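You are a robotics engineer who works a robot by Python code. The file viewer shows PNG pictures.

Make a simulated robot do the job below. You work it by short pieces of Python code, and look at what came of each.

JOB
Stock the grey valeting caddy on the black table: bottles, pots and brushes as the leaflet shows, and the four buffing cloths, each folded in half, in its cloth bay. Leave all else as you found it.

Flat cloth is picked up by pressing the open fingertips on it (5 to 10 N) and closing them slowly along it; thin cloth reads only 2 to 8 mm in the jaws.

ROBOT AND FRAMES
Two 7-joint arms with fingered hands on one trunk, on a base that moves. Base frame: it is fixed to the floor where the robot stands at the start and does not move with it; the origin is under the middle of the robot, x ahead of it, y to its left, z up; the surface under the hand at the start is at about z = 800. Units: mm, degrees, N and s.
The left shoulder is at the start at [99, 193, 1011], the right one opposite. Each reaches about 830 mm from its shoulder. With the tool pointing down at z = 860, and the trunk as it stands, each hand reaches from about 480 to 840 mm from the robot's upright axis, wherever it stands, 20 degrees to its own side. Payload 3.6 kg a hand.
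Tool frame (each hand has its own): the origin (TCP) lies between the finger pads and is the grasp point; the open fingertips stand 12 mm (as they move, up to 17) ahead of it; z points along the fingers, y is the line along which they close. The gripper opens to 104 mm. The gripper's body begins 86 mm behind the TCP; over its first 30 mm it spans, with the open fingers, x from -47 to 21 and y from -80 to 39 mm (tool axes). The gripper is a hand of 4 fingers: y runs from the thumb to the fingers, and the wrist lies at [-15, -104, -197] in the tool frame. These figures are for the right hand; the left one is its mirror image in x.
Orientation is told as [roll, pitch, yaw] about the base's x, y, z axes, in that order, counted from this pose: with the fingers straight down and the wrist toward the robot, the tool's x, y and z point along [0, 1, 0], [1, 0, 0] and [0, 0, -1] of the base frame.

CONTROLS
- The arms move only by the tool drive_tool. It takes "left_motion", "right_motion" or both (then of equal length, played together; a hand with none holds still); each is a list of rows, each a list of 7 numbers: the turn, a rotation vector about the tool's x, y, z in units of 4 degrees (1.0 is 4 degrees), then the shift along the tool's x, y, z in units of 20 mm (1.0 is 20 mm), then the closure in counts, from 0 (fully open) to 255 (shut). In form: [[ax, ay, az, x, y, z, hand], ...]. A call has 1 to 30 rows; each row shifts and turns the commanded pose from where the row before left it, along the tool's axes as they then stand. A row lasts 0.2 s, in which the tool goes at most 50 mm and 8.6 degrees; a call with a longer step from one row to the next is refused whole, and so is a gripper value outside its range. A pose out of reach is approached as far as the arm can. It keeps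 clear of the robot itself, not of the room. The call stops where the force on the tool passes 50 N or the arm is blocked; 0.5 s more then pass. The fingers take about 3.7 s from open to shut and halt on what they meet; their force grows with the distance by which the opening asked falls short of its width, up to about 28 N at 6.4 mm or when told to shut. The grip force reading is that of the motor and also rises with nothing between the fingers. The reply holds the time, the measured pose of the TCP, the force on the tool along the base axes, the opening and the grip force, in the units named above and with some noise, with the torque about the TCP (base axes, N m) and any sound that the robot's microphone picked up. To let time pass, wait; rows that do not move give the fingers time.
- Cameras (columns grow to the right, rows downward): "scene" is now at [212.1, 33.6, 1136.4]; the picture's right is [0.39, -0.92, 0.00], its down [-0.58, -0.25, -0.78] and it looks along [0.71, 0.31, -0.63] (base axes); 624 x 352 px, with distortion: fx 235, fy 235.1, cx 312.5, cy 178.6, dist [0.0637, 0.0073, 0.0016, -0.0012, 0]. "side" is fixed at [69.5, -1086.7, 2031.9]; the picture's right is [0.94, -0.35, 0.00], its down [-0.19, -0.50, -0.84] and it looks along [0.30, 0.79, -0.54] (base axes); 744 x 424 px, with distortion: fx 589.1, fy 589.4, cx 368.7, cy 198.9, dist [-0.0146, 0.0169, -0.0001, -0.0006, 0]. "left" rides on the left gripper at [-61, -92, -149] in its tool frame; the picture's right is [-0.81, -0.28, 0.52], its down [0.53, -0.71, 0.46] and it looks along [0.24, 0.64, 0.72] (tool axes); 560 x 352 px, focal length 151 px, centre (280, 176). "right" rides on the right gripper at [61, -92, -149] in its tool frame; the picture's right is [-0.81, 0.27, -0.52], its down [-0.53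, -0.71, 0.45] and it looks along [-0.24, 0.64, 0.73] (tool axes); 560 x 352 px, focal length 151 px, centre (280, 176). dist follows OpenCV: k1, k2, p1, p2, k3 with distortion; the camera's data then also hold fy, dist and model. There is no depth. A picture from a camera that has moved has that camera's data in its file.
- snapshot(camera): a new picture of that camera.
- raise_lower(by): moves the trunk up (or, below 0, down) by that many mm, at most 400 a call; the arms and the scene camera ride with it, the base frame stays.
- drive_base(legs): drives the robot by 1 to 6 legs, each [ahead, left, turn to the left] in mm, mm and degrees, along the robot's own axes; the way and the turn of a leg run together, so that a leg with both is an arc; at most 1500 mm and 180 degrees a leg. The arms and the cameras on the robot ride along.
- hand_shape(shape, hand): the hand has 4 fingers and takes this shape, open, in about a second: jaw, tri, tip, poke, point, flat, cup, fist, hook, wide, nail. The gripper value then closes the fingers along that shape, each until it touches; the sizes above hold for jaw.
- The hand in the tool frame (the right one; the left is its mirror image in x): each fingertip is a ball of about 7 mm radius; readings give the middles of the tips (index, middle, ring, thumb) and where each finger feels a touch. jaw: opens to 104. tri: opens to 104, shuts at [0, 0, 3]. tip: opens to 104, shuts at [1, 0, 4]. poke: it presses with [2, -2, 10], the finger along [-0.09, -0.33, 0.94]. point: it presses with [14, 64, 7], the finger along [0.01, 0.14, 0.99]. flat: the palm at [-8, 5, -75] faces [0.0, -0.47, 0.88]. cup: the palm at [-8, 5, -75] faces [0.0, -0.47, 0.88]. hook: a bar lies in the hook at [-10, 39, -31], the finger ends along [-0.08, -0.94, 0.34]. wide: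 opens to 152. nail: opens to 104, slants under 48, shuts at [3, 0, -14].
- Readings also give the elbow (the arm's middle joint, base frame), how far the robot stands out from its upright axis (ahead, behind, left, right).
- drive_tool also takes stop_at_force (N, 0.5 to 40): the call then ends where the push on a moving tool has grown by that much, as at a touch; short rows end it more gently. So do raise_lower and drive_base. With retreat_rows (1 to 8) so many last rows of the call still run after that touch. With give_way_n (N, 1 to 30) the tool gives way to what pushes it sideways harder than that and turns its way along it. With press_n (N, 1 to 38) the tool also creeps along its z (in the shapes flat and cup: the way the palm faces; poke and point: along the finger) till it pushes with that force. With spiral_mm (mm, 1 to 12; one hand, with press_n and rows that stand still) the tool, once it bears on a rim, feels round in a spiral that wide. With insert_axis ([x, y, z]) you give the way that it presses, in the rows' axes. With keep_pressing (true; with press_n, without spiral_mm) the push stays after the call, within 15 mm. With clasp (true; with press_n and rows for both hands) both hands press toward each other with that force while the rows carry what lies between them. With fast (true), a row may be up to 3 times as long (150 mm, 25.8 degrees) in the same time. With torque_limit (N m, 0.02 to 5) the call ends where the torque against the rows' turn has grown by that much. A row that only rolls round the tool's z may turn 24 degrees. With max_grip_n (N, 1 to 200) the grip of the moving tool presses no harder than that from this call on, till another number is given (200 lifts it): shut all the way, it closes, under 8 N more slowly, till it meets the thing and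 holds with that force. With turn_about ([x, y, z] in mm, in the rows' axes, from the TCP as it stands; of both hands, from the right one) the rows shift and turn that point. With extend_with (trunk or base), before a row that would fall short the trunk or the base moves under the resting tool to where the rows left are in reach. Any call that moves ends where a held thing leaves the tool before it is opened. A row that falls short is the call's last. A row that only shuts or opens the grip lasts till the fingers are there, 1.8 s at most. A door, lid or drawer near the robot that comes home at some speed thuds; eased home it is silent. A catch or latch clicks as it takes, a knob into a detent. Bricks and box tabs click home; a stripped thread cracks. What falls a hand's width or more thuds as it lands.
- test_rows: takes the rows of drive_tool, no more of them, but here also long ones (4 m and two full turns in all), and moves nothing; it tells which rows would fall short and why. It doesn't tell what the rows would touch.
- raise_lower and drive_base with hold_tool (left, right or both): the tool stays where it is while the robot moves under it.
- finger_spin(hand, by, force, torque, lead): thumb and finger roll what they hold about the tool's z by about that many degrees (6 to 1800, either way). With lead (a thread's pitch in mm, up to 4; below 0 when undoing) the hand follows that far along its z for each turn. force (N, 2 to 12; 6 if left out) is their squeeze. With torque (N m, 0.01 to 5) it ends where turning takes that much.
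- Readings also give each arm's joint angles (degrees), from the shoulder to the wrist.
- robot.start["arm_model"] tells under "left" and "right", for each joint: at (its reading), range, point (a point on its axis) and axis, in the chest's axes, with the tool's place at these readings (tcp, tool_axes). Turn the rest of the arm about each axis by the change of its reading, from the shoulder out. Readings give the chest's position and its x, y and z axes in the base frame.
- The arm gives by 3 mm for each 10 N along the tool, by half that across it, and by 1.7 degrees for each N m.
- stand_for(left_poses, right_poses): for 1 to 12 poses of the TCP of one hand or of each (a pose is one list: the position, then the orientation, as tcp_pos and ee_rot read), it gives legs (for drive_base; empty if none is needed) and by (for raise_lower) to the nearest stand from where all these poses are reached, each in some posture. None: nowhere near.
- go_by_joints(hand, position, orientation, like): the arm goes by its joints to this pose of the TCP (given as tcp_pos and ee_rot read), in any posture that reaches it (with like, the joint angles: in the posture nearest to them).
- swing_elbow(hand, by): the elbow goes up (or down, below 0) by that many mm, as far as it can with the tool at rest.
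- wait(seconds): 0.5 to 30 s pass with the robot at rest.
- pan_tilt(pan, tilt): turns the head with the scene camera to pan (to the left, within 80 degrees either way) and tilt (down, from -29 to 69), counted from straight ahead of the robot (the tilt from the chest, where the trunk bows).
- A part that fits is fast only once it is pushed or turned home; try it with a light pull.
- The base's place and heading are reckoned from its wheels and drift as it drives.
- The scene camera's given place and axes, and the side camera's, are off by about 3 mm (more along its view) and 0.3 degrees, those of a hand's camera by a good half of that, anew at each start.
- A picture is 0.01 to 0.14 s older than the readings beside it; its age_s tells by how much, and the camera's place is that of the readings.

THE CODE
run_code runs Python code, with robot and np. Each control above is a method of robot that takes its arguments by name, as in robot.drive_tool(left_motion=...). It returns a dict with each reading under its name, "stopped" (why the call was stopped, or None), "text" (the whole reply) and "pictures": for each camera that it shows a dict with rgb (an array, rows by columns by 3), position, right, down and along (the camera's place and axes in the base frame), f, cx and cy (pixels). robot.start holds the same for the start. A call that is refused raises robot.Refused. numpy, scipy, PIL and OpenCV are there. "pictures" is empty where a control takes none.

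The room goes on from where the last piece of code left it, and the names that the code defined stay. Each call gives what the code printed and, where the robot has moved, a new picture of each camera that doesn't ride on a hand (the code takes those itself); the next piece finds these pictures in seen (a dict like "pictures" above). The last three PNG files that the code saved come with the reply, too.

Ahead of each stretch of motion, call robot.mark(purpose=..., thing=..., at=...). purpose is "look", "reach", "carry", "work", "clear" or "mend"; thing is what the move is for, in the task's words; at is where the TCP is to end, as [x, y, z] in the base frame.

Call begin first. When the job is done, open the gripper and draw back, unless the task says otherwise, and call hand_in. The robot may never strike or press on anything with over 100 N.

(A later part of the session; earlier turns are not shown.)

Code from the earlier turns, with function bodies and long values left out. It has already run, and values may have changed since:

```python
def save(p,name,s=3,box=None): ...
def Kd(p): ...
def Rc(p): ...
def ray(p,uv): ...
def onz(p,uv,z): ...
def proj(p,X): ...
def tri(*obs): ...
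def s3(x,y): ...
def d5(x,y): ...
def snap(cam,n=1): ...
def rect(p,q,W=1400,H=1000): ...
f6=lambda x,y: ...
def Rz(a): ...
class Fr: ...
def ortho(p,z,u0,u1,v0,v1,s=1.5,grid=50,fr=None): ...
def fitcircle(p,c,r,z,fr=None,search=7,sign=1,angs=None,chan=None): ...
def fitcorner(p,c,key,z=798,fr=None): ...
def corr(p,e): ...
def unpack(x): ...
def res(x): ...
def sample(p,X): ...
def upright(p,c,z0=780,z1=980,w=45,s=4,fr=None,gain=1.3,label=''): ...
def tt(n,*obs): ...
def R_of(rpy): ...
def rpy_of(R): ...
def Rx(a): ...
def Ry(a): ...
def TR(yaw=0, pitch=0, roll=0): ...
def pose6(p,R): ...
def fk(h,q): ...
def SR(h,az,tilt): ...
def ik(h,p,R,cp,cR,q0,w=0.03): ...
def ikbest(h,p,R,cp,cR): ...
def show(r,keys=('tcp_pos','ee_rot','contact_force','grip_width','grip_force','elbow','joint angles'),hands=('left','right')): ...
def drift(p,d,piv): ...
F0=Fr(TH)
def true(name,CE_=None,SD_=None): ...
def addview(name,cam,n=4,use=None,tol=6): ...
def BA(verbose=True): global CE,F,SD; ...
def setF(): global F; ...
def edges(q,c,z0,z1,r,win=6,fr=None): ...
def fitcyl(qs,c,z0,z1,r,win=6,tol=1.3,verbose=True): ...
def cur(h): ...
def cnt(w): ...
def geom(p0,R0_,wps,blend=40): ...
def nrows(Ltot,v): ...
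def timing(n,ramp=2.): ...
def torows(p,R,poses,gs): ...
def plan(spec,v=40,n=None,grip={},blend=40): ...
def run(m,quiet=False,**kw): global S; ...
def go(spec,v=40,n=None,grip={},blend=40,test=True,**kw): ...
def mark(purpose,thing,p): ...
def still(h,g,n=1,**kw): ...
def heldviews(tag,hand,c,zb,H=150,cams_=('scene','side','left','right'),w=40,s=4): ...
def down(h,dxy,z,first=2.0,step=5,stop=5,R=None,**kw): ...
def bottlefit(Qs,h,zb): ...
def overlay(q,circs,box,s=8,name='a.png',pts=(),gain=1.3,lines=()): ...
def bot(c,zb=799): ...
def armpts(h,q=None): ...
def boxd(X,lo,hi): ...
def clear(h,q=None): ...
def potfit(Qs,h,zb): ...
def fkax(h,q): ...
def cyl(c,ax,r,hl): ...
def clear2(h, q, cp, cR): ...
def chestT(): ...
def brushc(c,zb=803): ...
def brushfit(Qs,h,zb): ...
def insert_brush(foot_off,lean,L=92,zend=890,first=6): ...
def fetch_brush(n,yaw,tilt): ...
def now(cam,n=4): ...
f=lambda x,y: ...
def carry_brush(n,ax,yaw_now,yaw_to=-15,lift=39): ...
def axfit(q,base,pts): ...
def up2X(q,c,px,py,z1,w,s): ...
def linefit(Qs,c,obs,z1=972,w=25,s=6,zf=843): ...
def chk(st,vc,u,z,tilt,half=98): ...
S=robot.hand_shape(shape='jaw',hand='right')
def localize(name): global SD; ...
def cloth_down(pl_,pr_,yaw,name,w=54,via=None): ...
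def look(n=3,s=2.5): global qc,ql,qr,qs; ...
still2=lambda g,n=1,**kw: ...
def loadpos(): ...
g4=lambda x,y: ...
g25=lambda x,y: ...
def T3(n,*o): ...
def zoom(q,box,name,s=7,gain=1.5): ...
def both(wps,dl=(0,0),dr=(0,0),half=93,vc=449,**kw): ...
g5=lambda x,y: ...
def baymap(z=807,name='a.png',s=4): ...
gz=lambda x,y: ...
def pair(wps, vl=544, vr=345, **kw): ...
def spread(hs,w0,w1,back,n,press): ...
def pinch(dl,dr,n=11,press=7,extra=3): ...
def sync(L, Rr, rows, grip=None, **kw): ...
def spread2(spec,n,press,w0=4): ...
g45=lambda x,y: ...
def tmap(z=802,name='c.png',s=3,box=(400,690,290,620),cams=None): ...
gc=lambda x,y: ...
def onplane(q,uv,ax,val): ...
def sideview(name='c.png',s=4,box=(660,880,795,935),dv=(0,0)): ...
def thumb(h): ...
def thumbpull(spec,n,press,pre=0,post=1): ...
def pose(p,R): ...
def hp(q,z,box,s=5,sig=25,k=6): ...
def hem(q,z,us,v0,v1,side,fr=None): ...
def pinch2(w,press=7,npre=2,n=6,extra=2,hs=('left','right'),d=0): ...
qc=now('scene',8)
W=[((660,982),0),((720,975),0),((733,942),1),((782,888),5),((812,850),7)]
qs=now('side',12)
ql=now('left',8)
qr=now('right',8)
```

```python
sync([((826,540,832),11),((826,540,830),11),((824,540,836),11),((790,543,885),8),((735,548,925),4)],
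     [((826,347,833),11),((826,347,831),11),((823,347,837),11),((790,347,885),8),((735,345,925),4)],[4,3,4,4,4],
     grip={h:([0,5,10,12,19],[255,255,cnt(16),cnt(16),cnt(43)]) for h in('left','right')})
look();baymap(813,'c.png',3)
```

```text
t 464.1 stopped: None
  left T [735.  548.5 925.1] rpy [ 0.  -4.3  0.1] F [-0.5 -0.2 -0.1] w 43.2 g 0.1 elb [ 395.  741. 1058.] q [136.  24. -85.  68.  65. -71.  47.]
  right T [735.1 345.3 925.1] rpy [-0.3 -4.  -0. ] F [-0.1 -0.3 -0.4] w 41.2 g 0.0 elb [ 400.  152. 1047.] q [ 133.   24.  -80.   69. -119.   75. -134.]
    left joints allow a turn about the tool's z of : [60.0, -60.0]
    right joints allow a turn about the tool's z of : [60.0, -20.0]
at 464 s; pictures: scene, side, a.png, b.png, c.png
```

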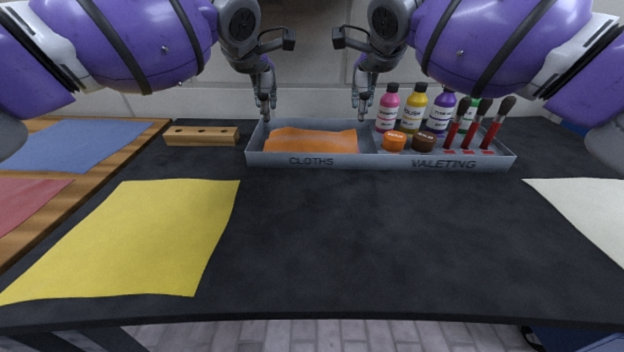

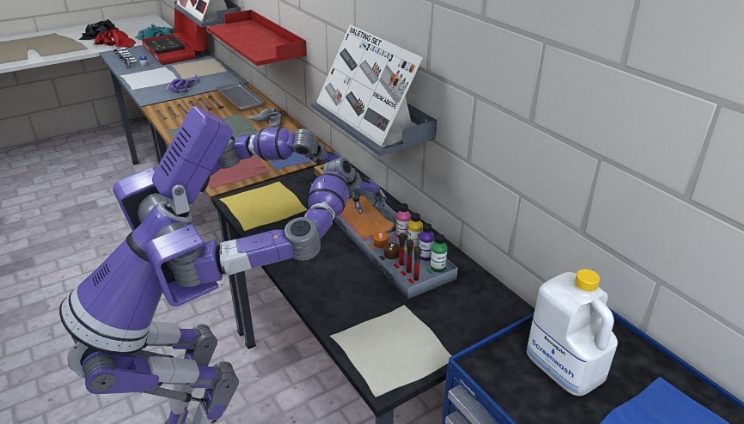

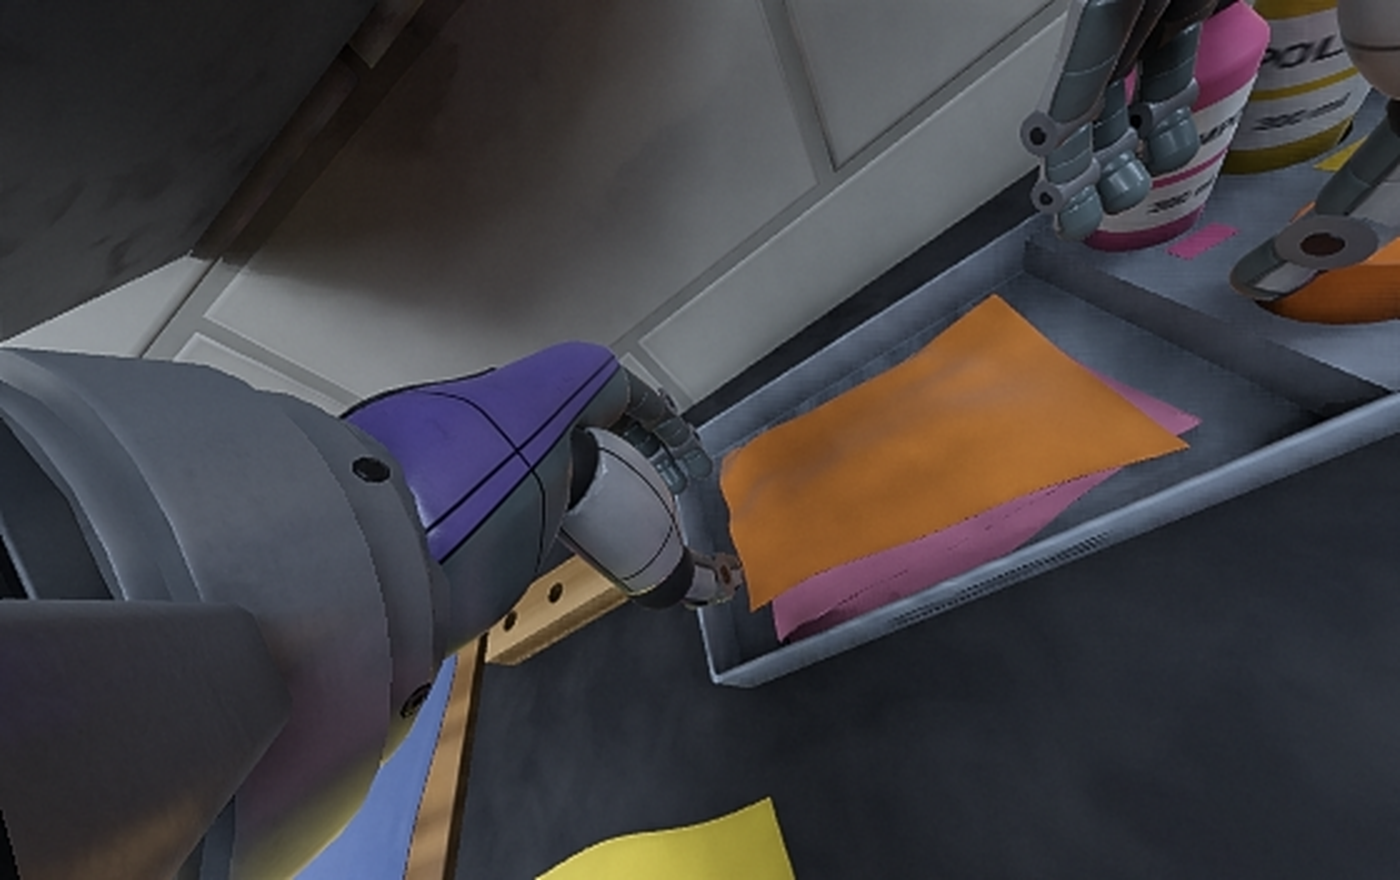

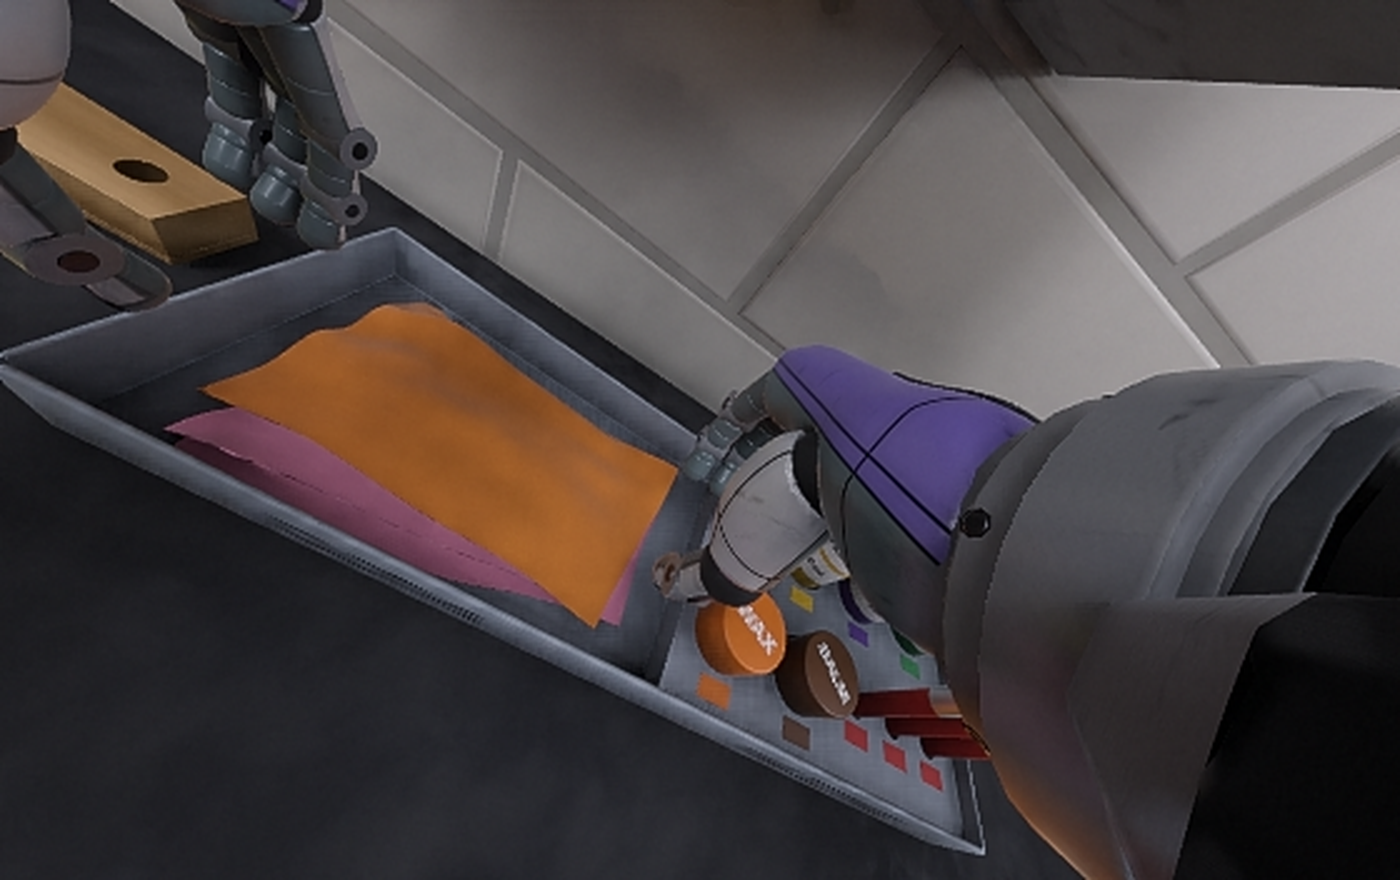

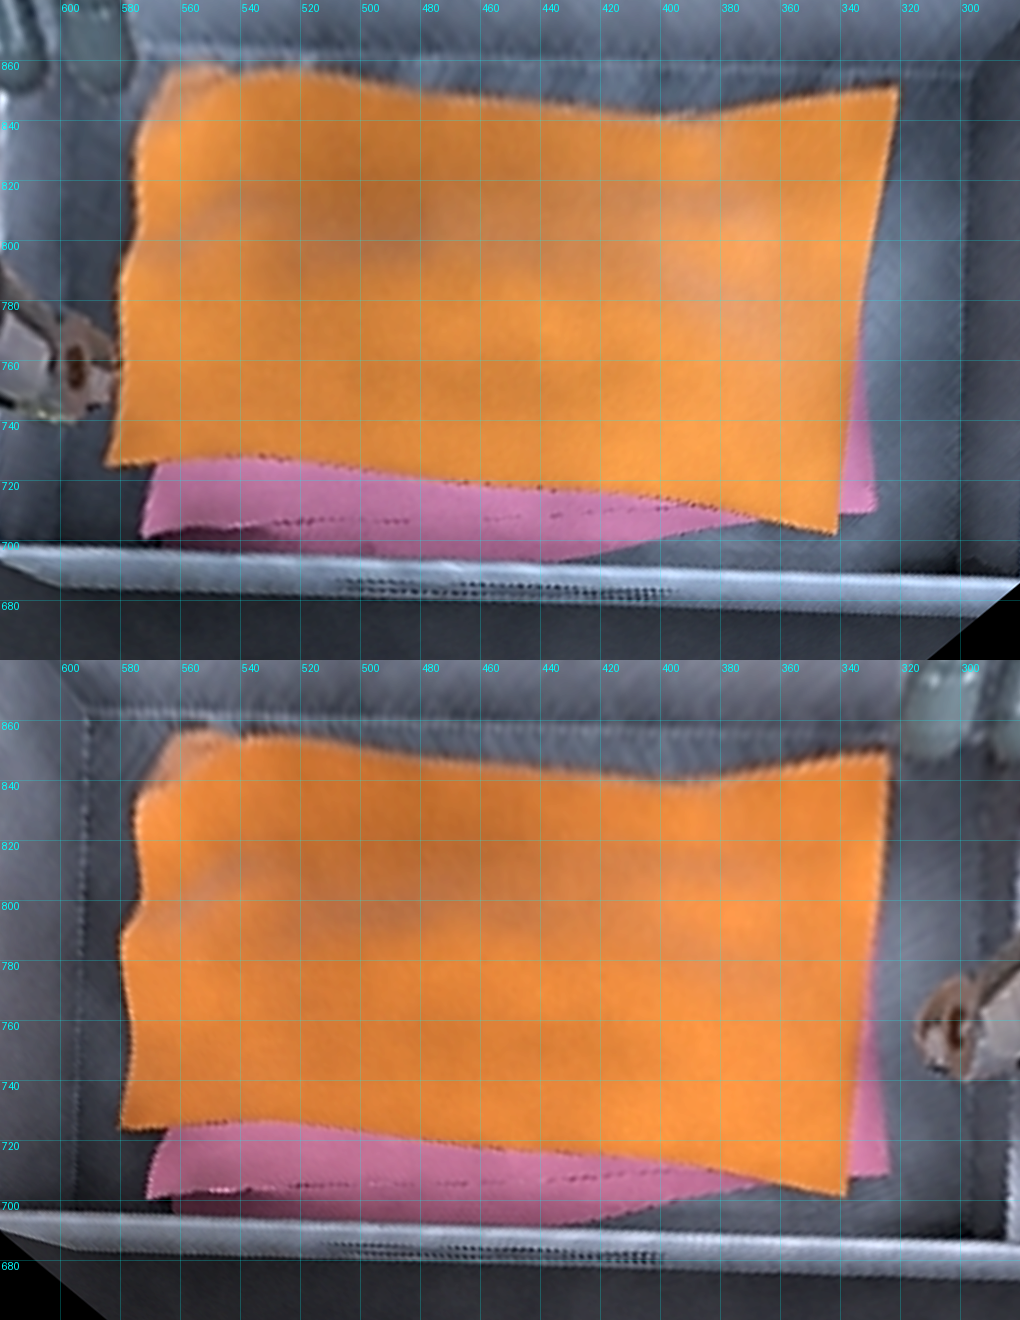

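```python
qs=now('side',14);zoom(qs,(335,190,405,255),'c.png',14,1.3)
ql=now('left',8);qr=now('right',8)
zoom(ql,(270,100,500,270),'a.png',6,1.8);zoom(qr,(50,100,290,270),'b.png',6,1.8)
```

```text
at 464 s; pictures: c.png, a.png, b.png
```

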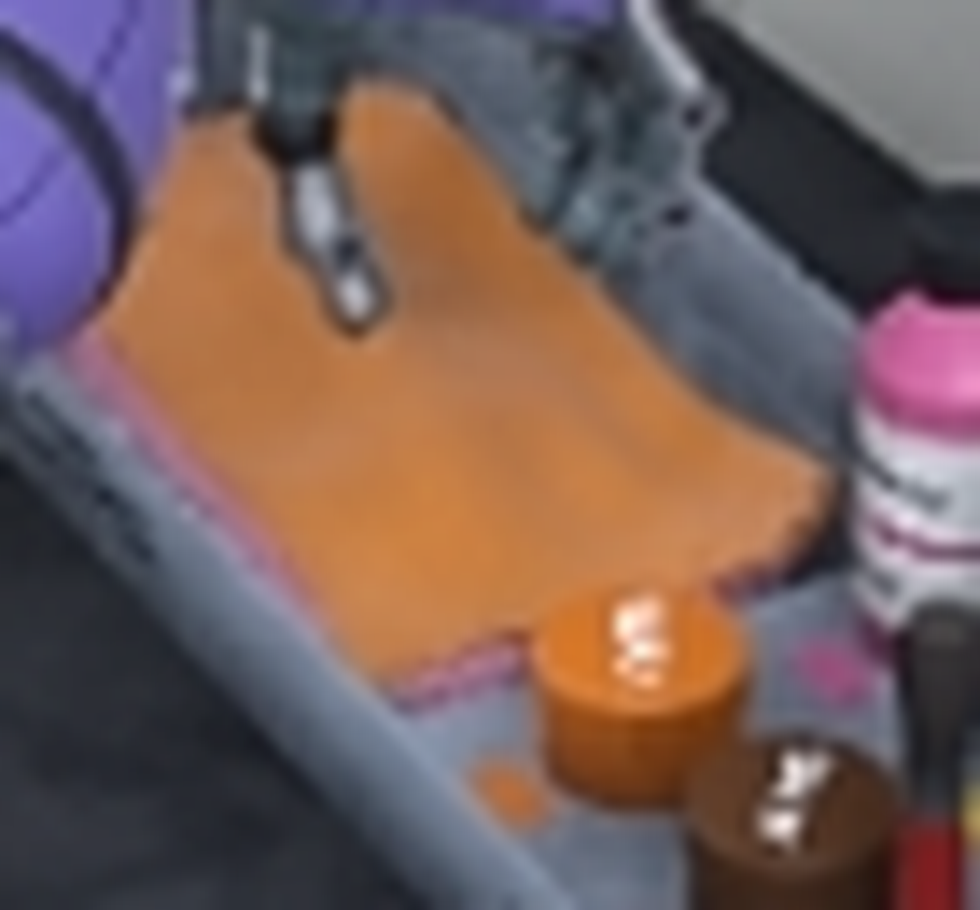

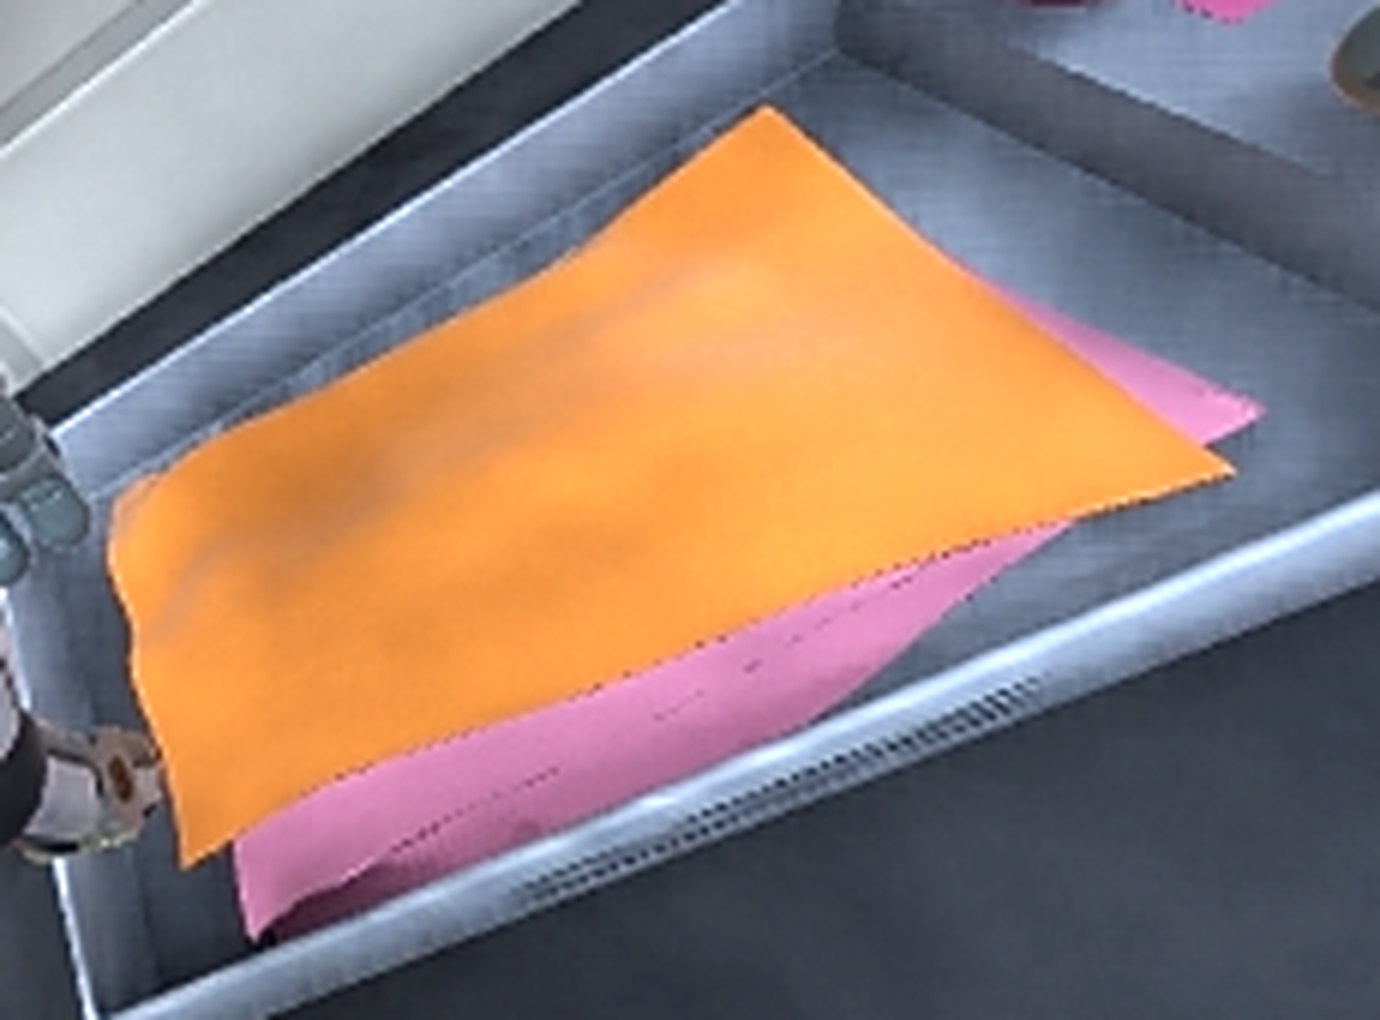

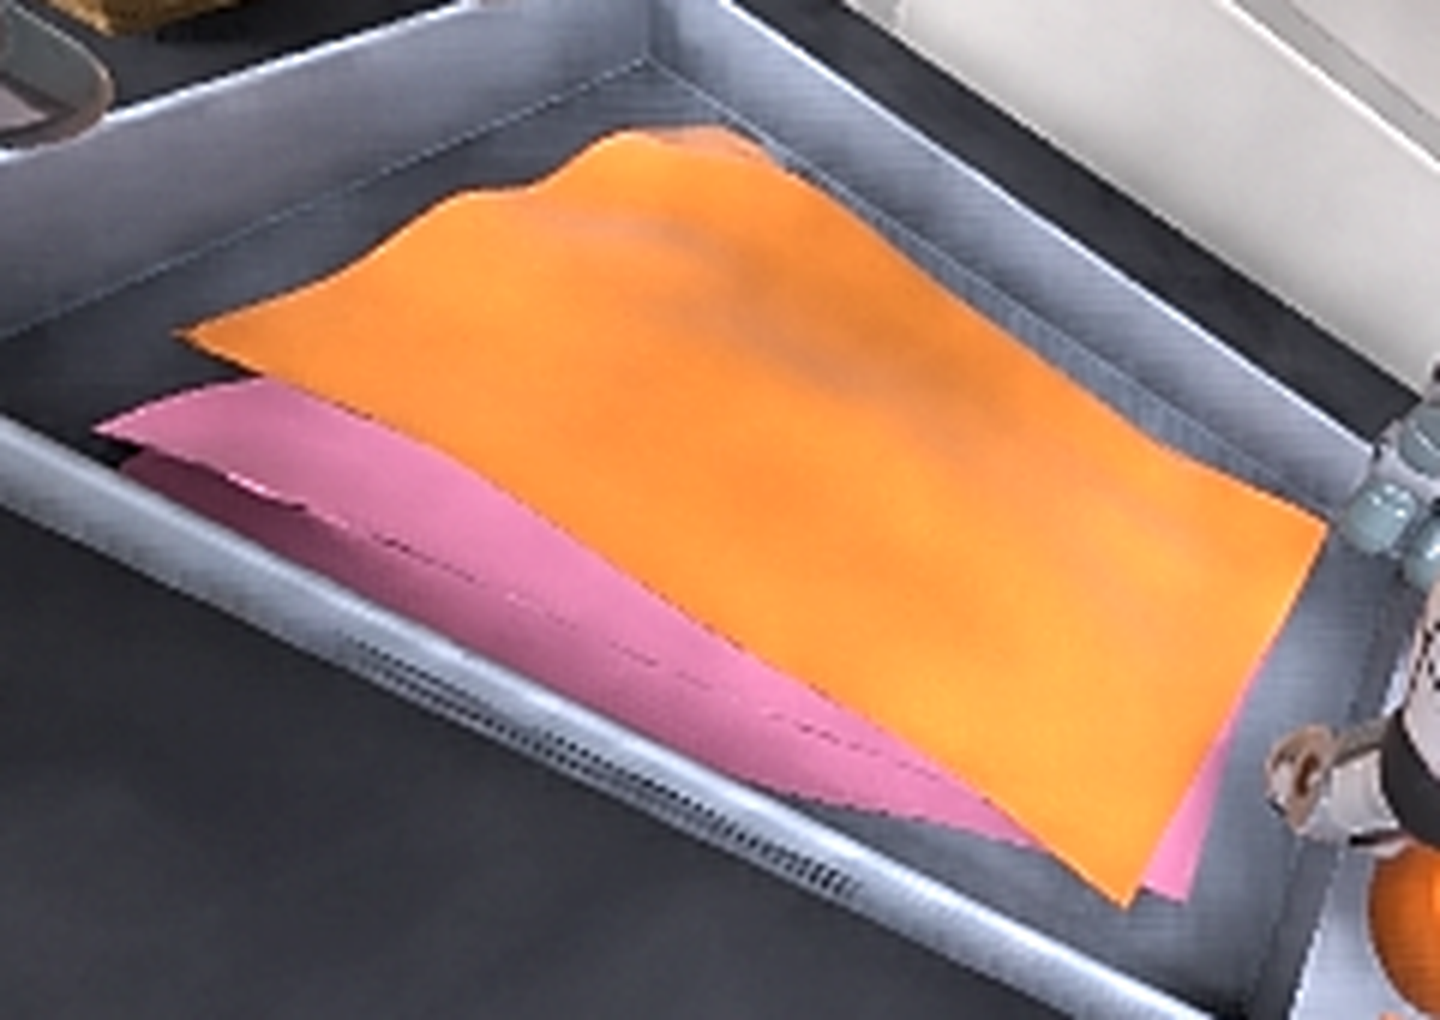

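```python
a=T3('foldR',(ql,(398,117.7)),(qr,(271,187.8)),(qs,(394.1,224.3)))
a2=T3('foldR hands',(ql,(398,117.7)),(qr,(271,187.8)))
b=T3('NR',(ql,(476,178.3)),(qr,(238,251.3)))
c=T3('NL',(ql,(300.8,244.7)),(qr,(79.2,155.7)))
d=T3('foldL',(ql,(270+120/6,100+497/6)),(qr,(50+715/6,100+127/6)))
e=T3('crestL',(ql,(270+110/6,100+560/6)),(qr,(50+625/6,100+133/6)))
T3('pinkNL',(ql,(270+255/6,100+940/6)),(qr,(50+93/6,100+431/6)))
T3('pinkNR',(ql,(270+1265/6,100+410/6)),(qr,(50+1188/6,100+900/6)))
print(np.linalg.norm(a-b),np.linalg.norm(a2-b),np.linalg.norm(c-d))
```

```text
foldR [837.9 327.6 824.2] [array([ 0.8, -0. ]), array([-0.4, -0.3]), array([ 0.2, -0.1])]
foldR hands [843.2 324.7 818.3] [array([0.2, 0.2]), array([ 0.1, -0.2])]
NR [705.1 332.9 798.7] [array([0.1, 0.1]), array([ 0. , -0.1])]
NL [727.8 588.1 800.6] [array([0.1, 0.1]), array([ 0.2, -0.1])]
foldL [851.2 559.4 816.3] [array([0.1, 0.2]), array([ 0.1, -0.2])]
crestL [833.  573.3 811.8] [array([-0.1, -0.1]), array([-0.1,  0.2])]
pinkNL [700.6 572.5 809.2] [array([-0., -0.]), array([-0.1,  0. ])]
pinkNR [715.2 315.5 792.9] [array([0., 0.]), array([ 0., -0.])]
135.24116687598675 139.7208329707656 127.6246599313059
at 464 s; pictures: none, as the robot has not moved
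```

```python
mark('reach','yellow buffing cloth',(516,836,814))
sync([((640,600,925),2),((545,740,900),1),((516,836,855),0.3)],[((640,400,925),2),((545,542,900),1),((517,640,855),0)],[5,5,6],grip={'left':cnt(45),'right':cnt(45)})
look()
tmap(801,'c.png',2.2,box=(360,670,590,890))
for h in('left','right'):
    p,R=cur(h);print(h,[(p+R@np.array(t)).round(0).tolist() for t in S[h+'_fingertips']])
```

```text
t 467.8 stopped: None
  left T [516.3 836.6 856.1] rpy [-0.1 -0.1 -0.2] F [-0.6 -0.6  0.1] w 44.9 g 0.1 elb [ 141.  949. 1017.] q [128.  88. -84. 114.  76. -63.  28.]
  right T [517.1 640.2 856.7] rpy [ 0.3 -0.1  0.2] F [-0.4 -0.1 -0.1] w 44.1 g 0.0 elb [ 407.  335. 1045.] q [ 133.   -9.  -88.   85. -121.   93.  -87.]
    left joints allow a turn about the tool's z of : [180.0, -160.0]
    right joints allow a turn about the tool's z of : [30.0, -70.0]
left [[545.0, 831.0, 853.0], [545.0, 847.0, 852.0], [547.0, 864.0, 857.0], [486.0, 838.0, 853.0]]
right [[545.0, 647.0, 853.0], [546.0, 629.0, 853.0], [547.0, 611.0, 856.0], [486.0, 640.0, 854.0]]
at 468 s; pictures: scene, side, a.png, b.png, c.png
```

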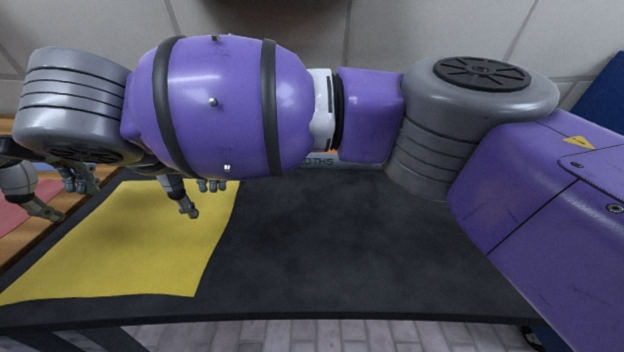

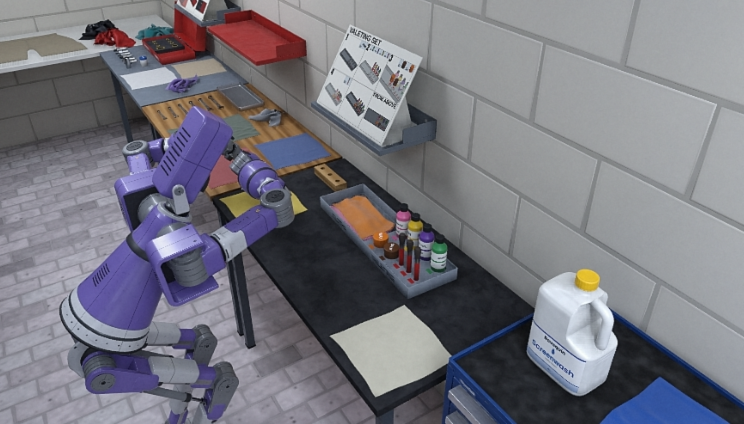

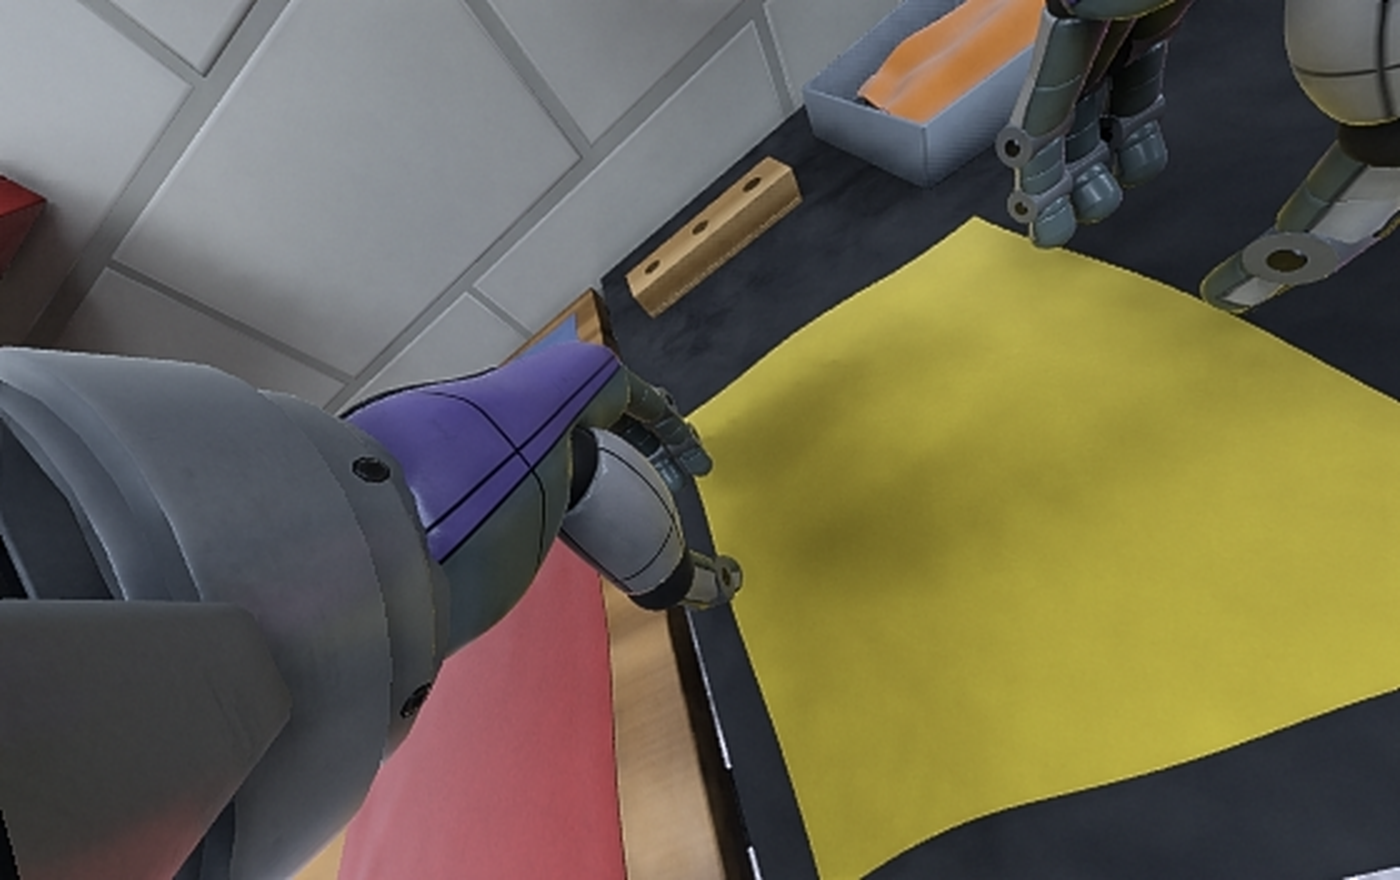

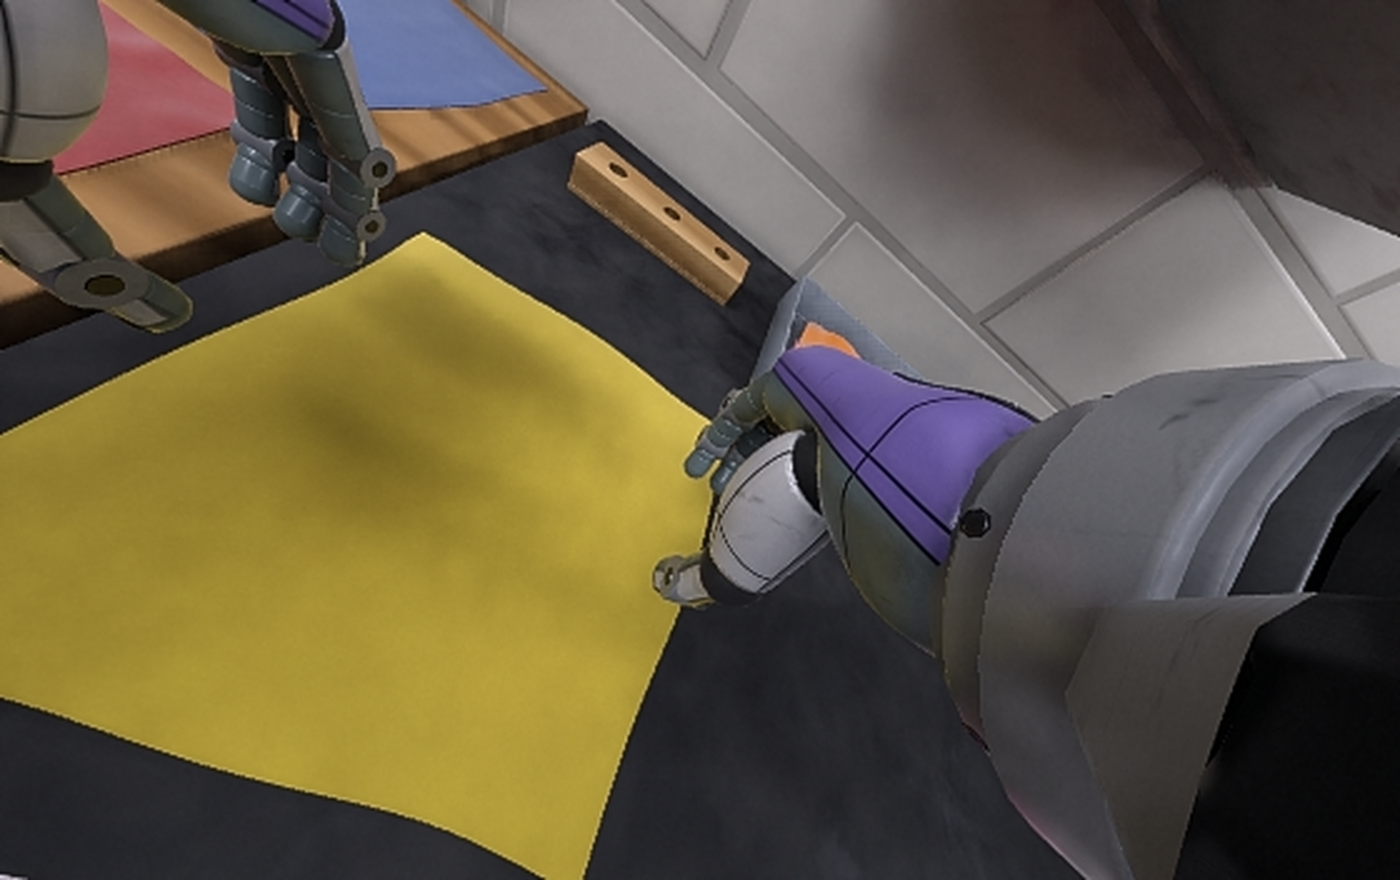

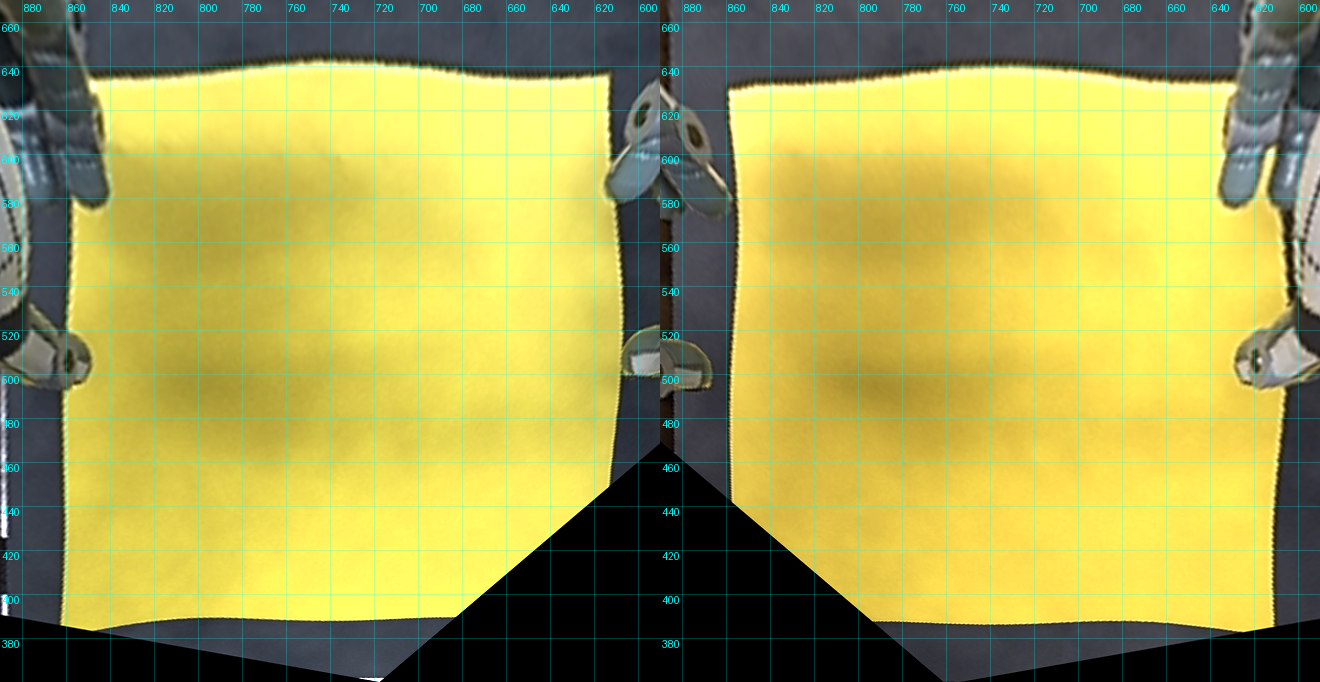

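```python
sync([((516.5,833,815),0.2)],[((516.5,637,814.5),0)],[5])
pinch2(45,press=7,npre=3,n=7)
look();tmap(801,'c.png',2.2,box=(360,670,590,890))
```

```text
t 469.2 stopped: None
  left T [516.6 832.9 814.1] rpy [ 0.  -0.2  0.3] F [-0.6 -0.3  0.2] w 44.9 g 0.1 elb [ 140.  949. 1012.] q [123.  88. -86. 115.  71. -57.  32.]
  right T [515.6 636.5 814.9] rpy [-0.2  0.3  0.1] F [-0.4 -0.1 -0.4] w 44.1 g 0.1 elb [ 408.  333. 1024.] q [ 130.   -9.  -92.   86. -124.   91.  -85.]
    left joints allow a turn about the tool's z of : [180.0, -150.0]
    right joints allow a turn about the tool's z of : [30.0, -70.0]
t 472.0 stopped: stopped in row 4 (right hand): the held thing left the tool; the commanded pose is now the measured one
  left T [515.8 832.4 813.6] rpy [ 0.  -0.2  0.3] F [-0.5 -0.3  0.2] w 19.1 g 27.6 elb [ 140.  949. 1012.] q [123.  88. -86. 115.  71. -57.  32.]
  right T [515.8 637.3 811.6] rpy [ 0.   0.2 -0.1] F [-1.1 -1.1  7.7] w 7.2 g 0.0 elb [ 409.  334. 1022.] q [ 129.   -9.  -93.   86. -124.   91.  -84.]
    left joints allow a turn about the tool's z of : [180.0, -150.0]
    right joints allow a turn about the tool's z of : [30.0, -70.0]
    stopped in row 4 (right hand) : the held thing left the tool; the commanded pose is now the measured one
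[[-5.9, 14.7, 1.5], [11.1, 13.8, 1.9], [27.0, 16.1, 0.9], [-1.7, 1.8, -3.8]] [[6.6, 8.2, 4.0], [-11.2, 12.8, 4.4], [-27.1, 9.1, -0.3], [-0.3, -10.4, 2.5]]
at 473 s; pictures: scene, side, a.png, b.png, c.png
```

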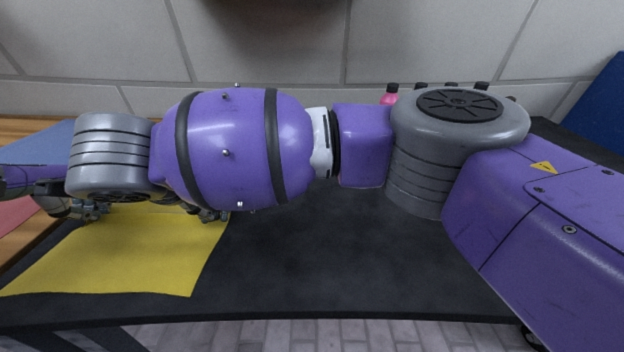

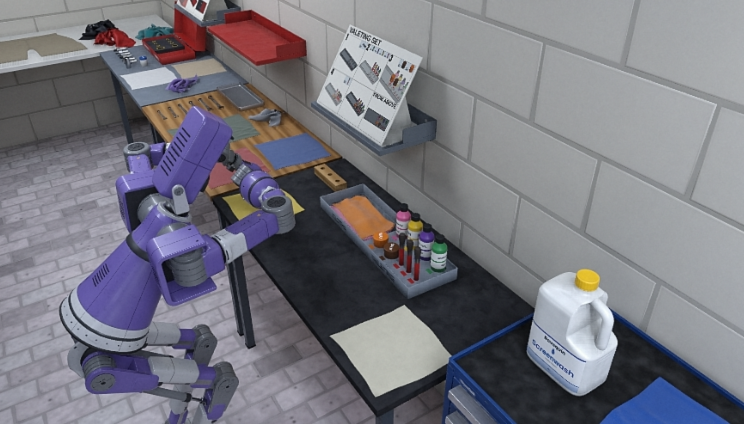

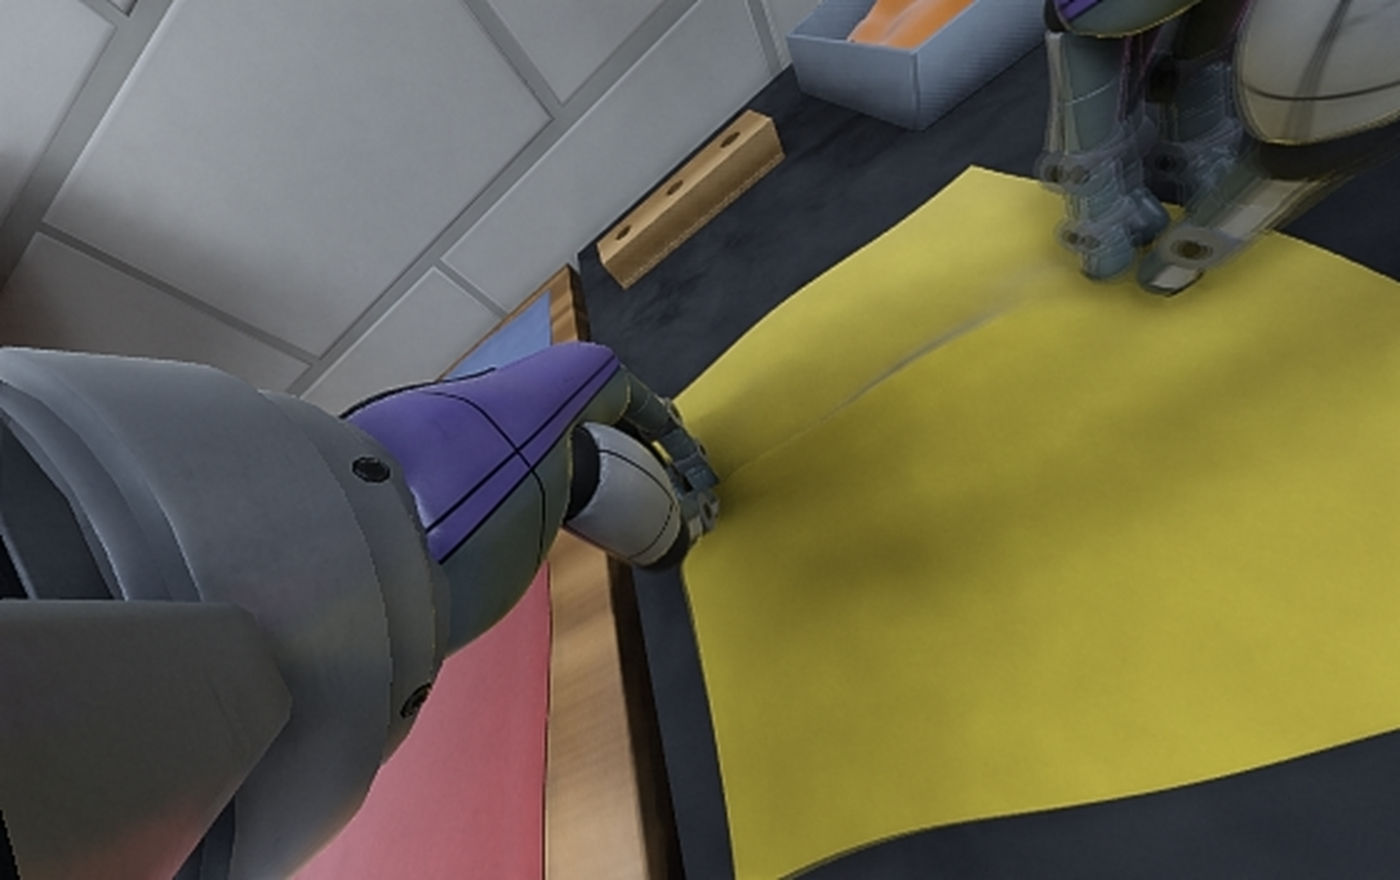

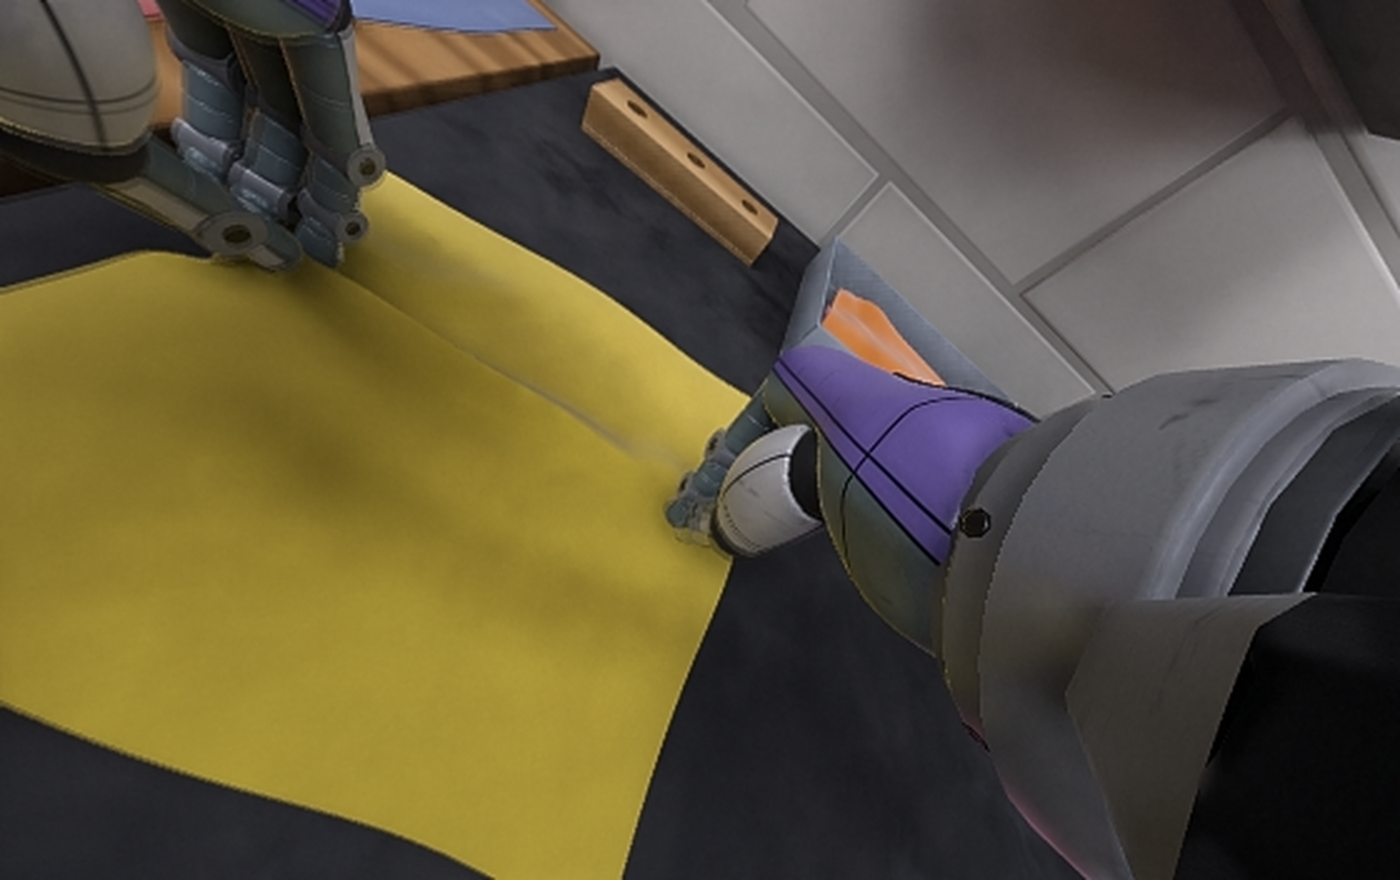

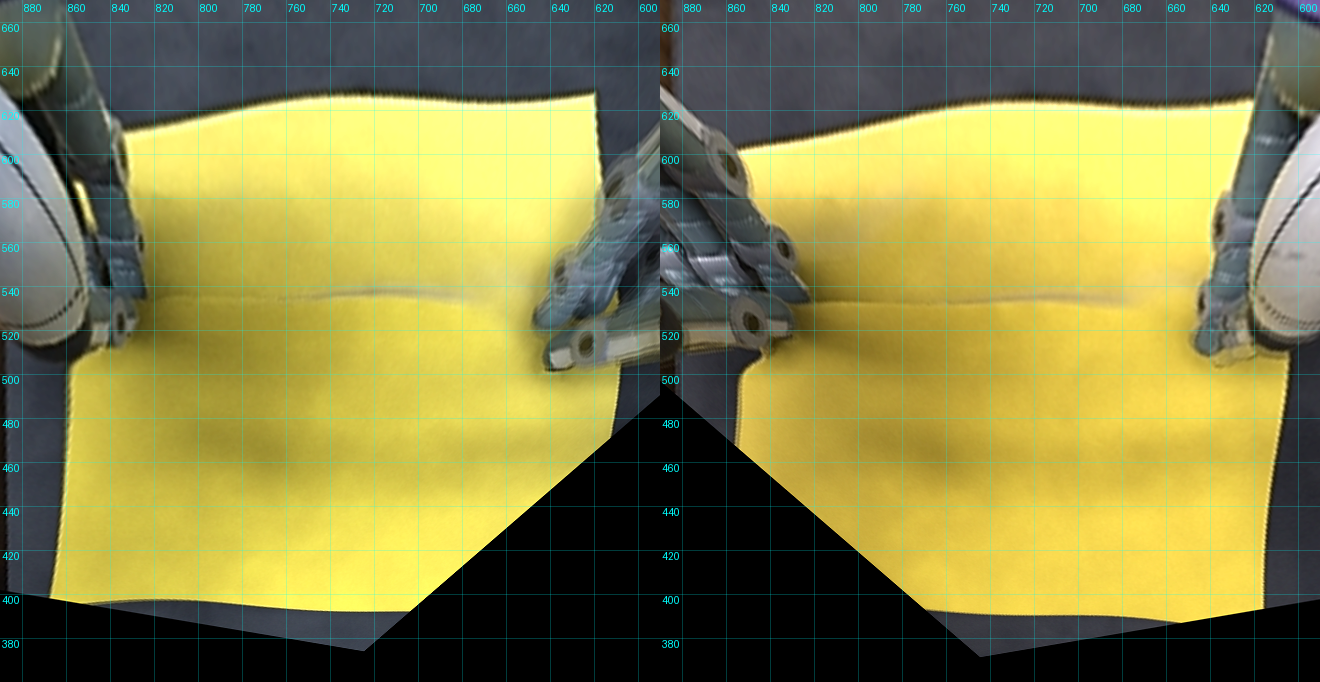

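```python
S=robot.wait(seconds=0.5);show(S)
print(S['left_fingertips'],S['right_fingertips'],S.get('left_touch'),S.get('right_touch'))
ql=now('left',8);qr=now('right',8)
tmap(801,'c.png',2.2,box=(360,670,590,890))
zoom(ql,(390,40,560,170),'a.png',7,1.5)
zoom(qr,(0,40,180,170),'b.png',7,1.5)
```

```text
t 473.7 stopped: None
  left T [515.9 832.2 813.9] rpy [ 0.  -0.3  0.3] F [-0.8 -1.1  1.1] w 6.7 g 28.2 elb [ 140.  949. 1012.] q [123.  88. -86. 115.  71. -57.  32.]
  right T [514.8 637.8 810.4] rpy [-0.1  0.3 -0.1] F [-2.7  0.6  4.8] w 0.0 g 28.1 elb [ 408.  334. 1022.] q [ 129.   -9.  -93.   85. -124.   91.  -84.]
    left_mean force : [-0.49, -1.06, 1.0]
    right_mean force : [-2.8, 0.03, 4.72]
[[-4.8, 15.4, 3.4], [11.0, 5.9, 2.2], [26.9, 7.4, 1.0], [-3.7, 3.8, -2.4]] [[6.3, -2.1, 2.4], [-11.0, 6.1, 2.5], [-27.1, 0.0, -0.1], [-3.0, 3.6, -0.1]] None None
at 474 s; pictures: scene, side, c.png, a.png, b.png
```

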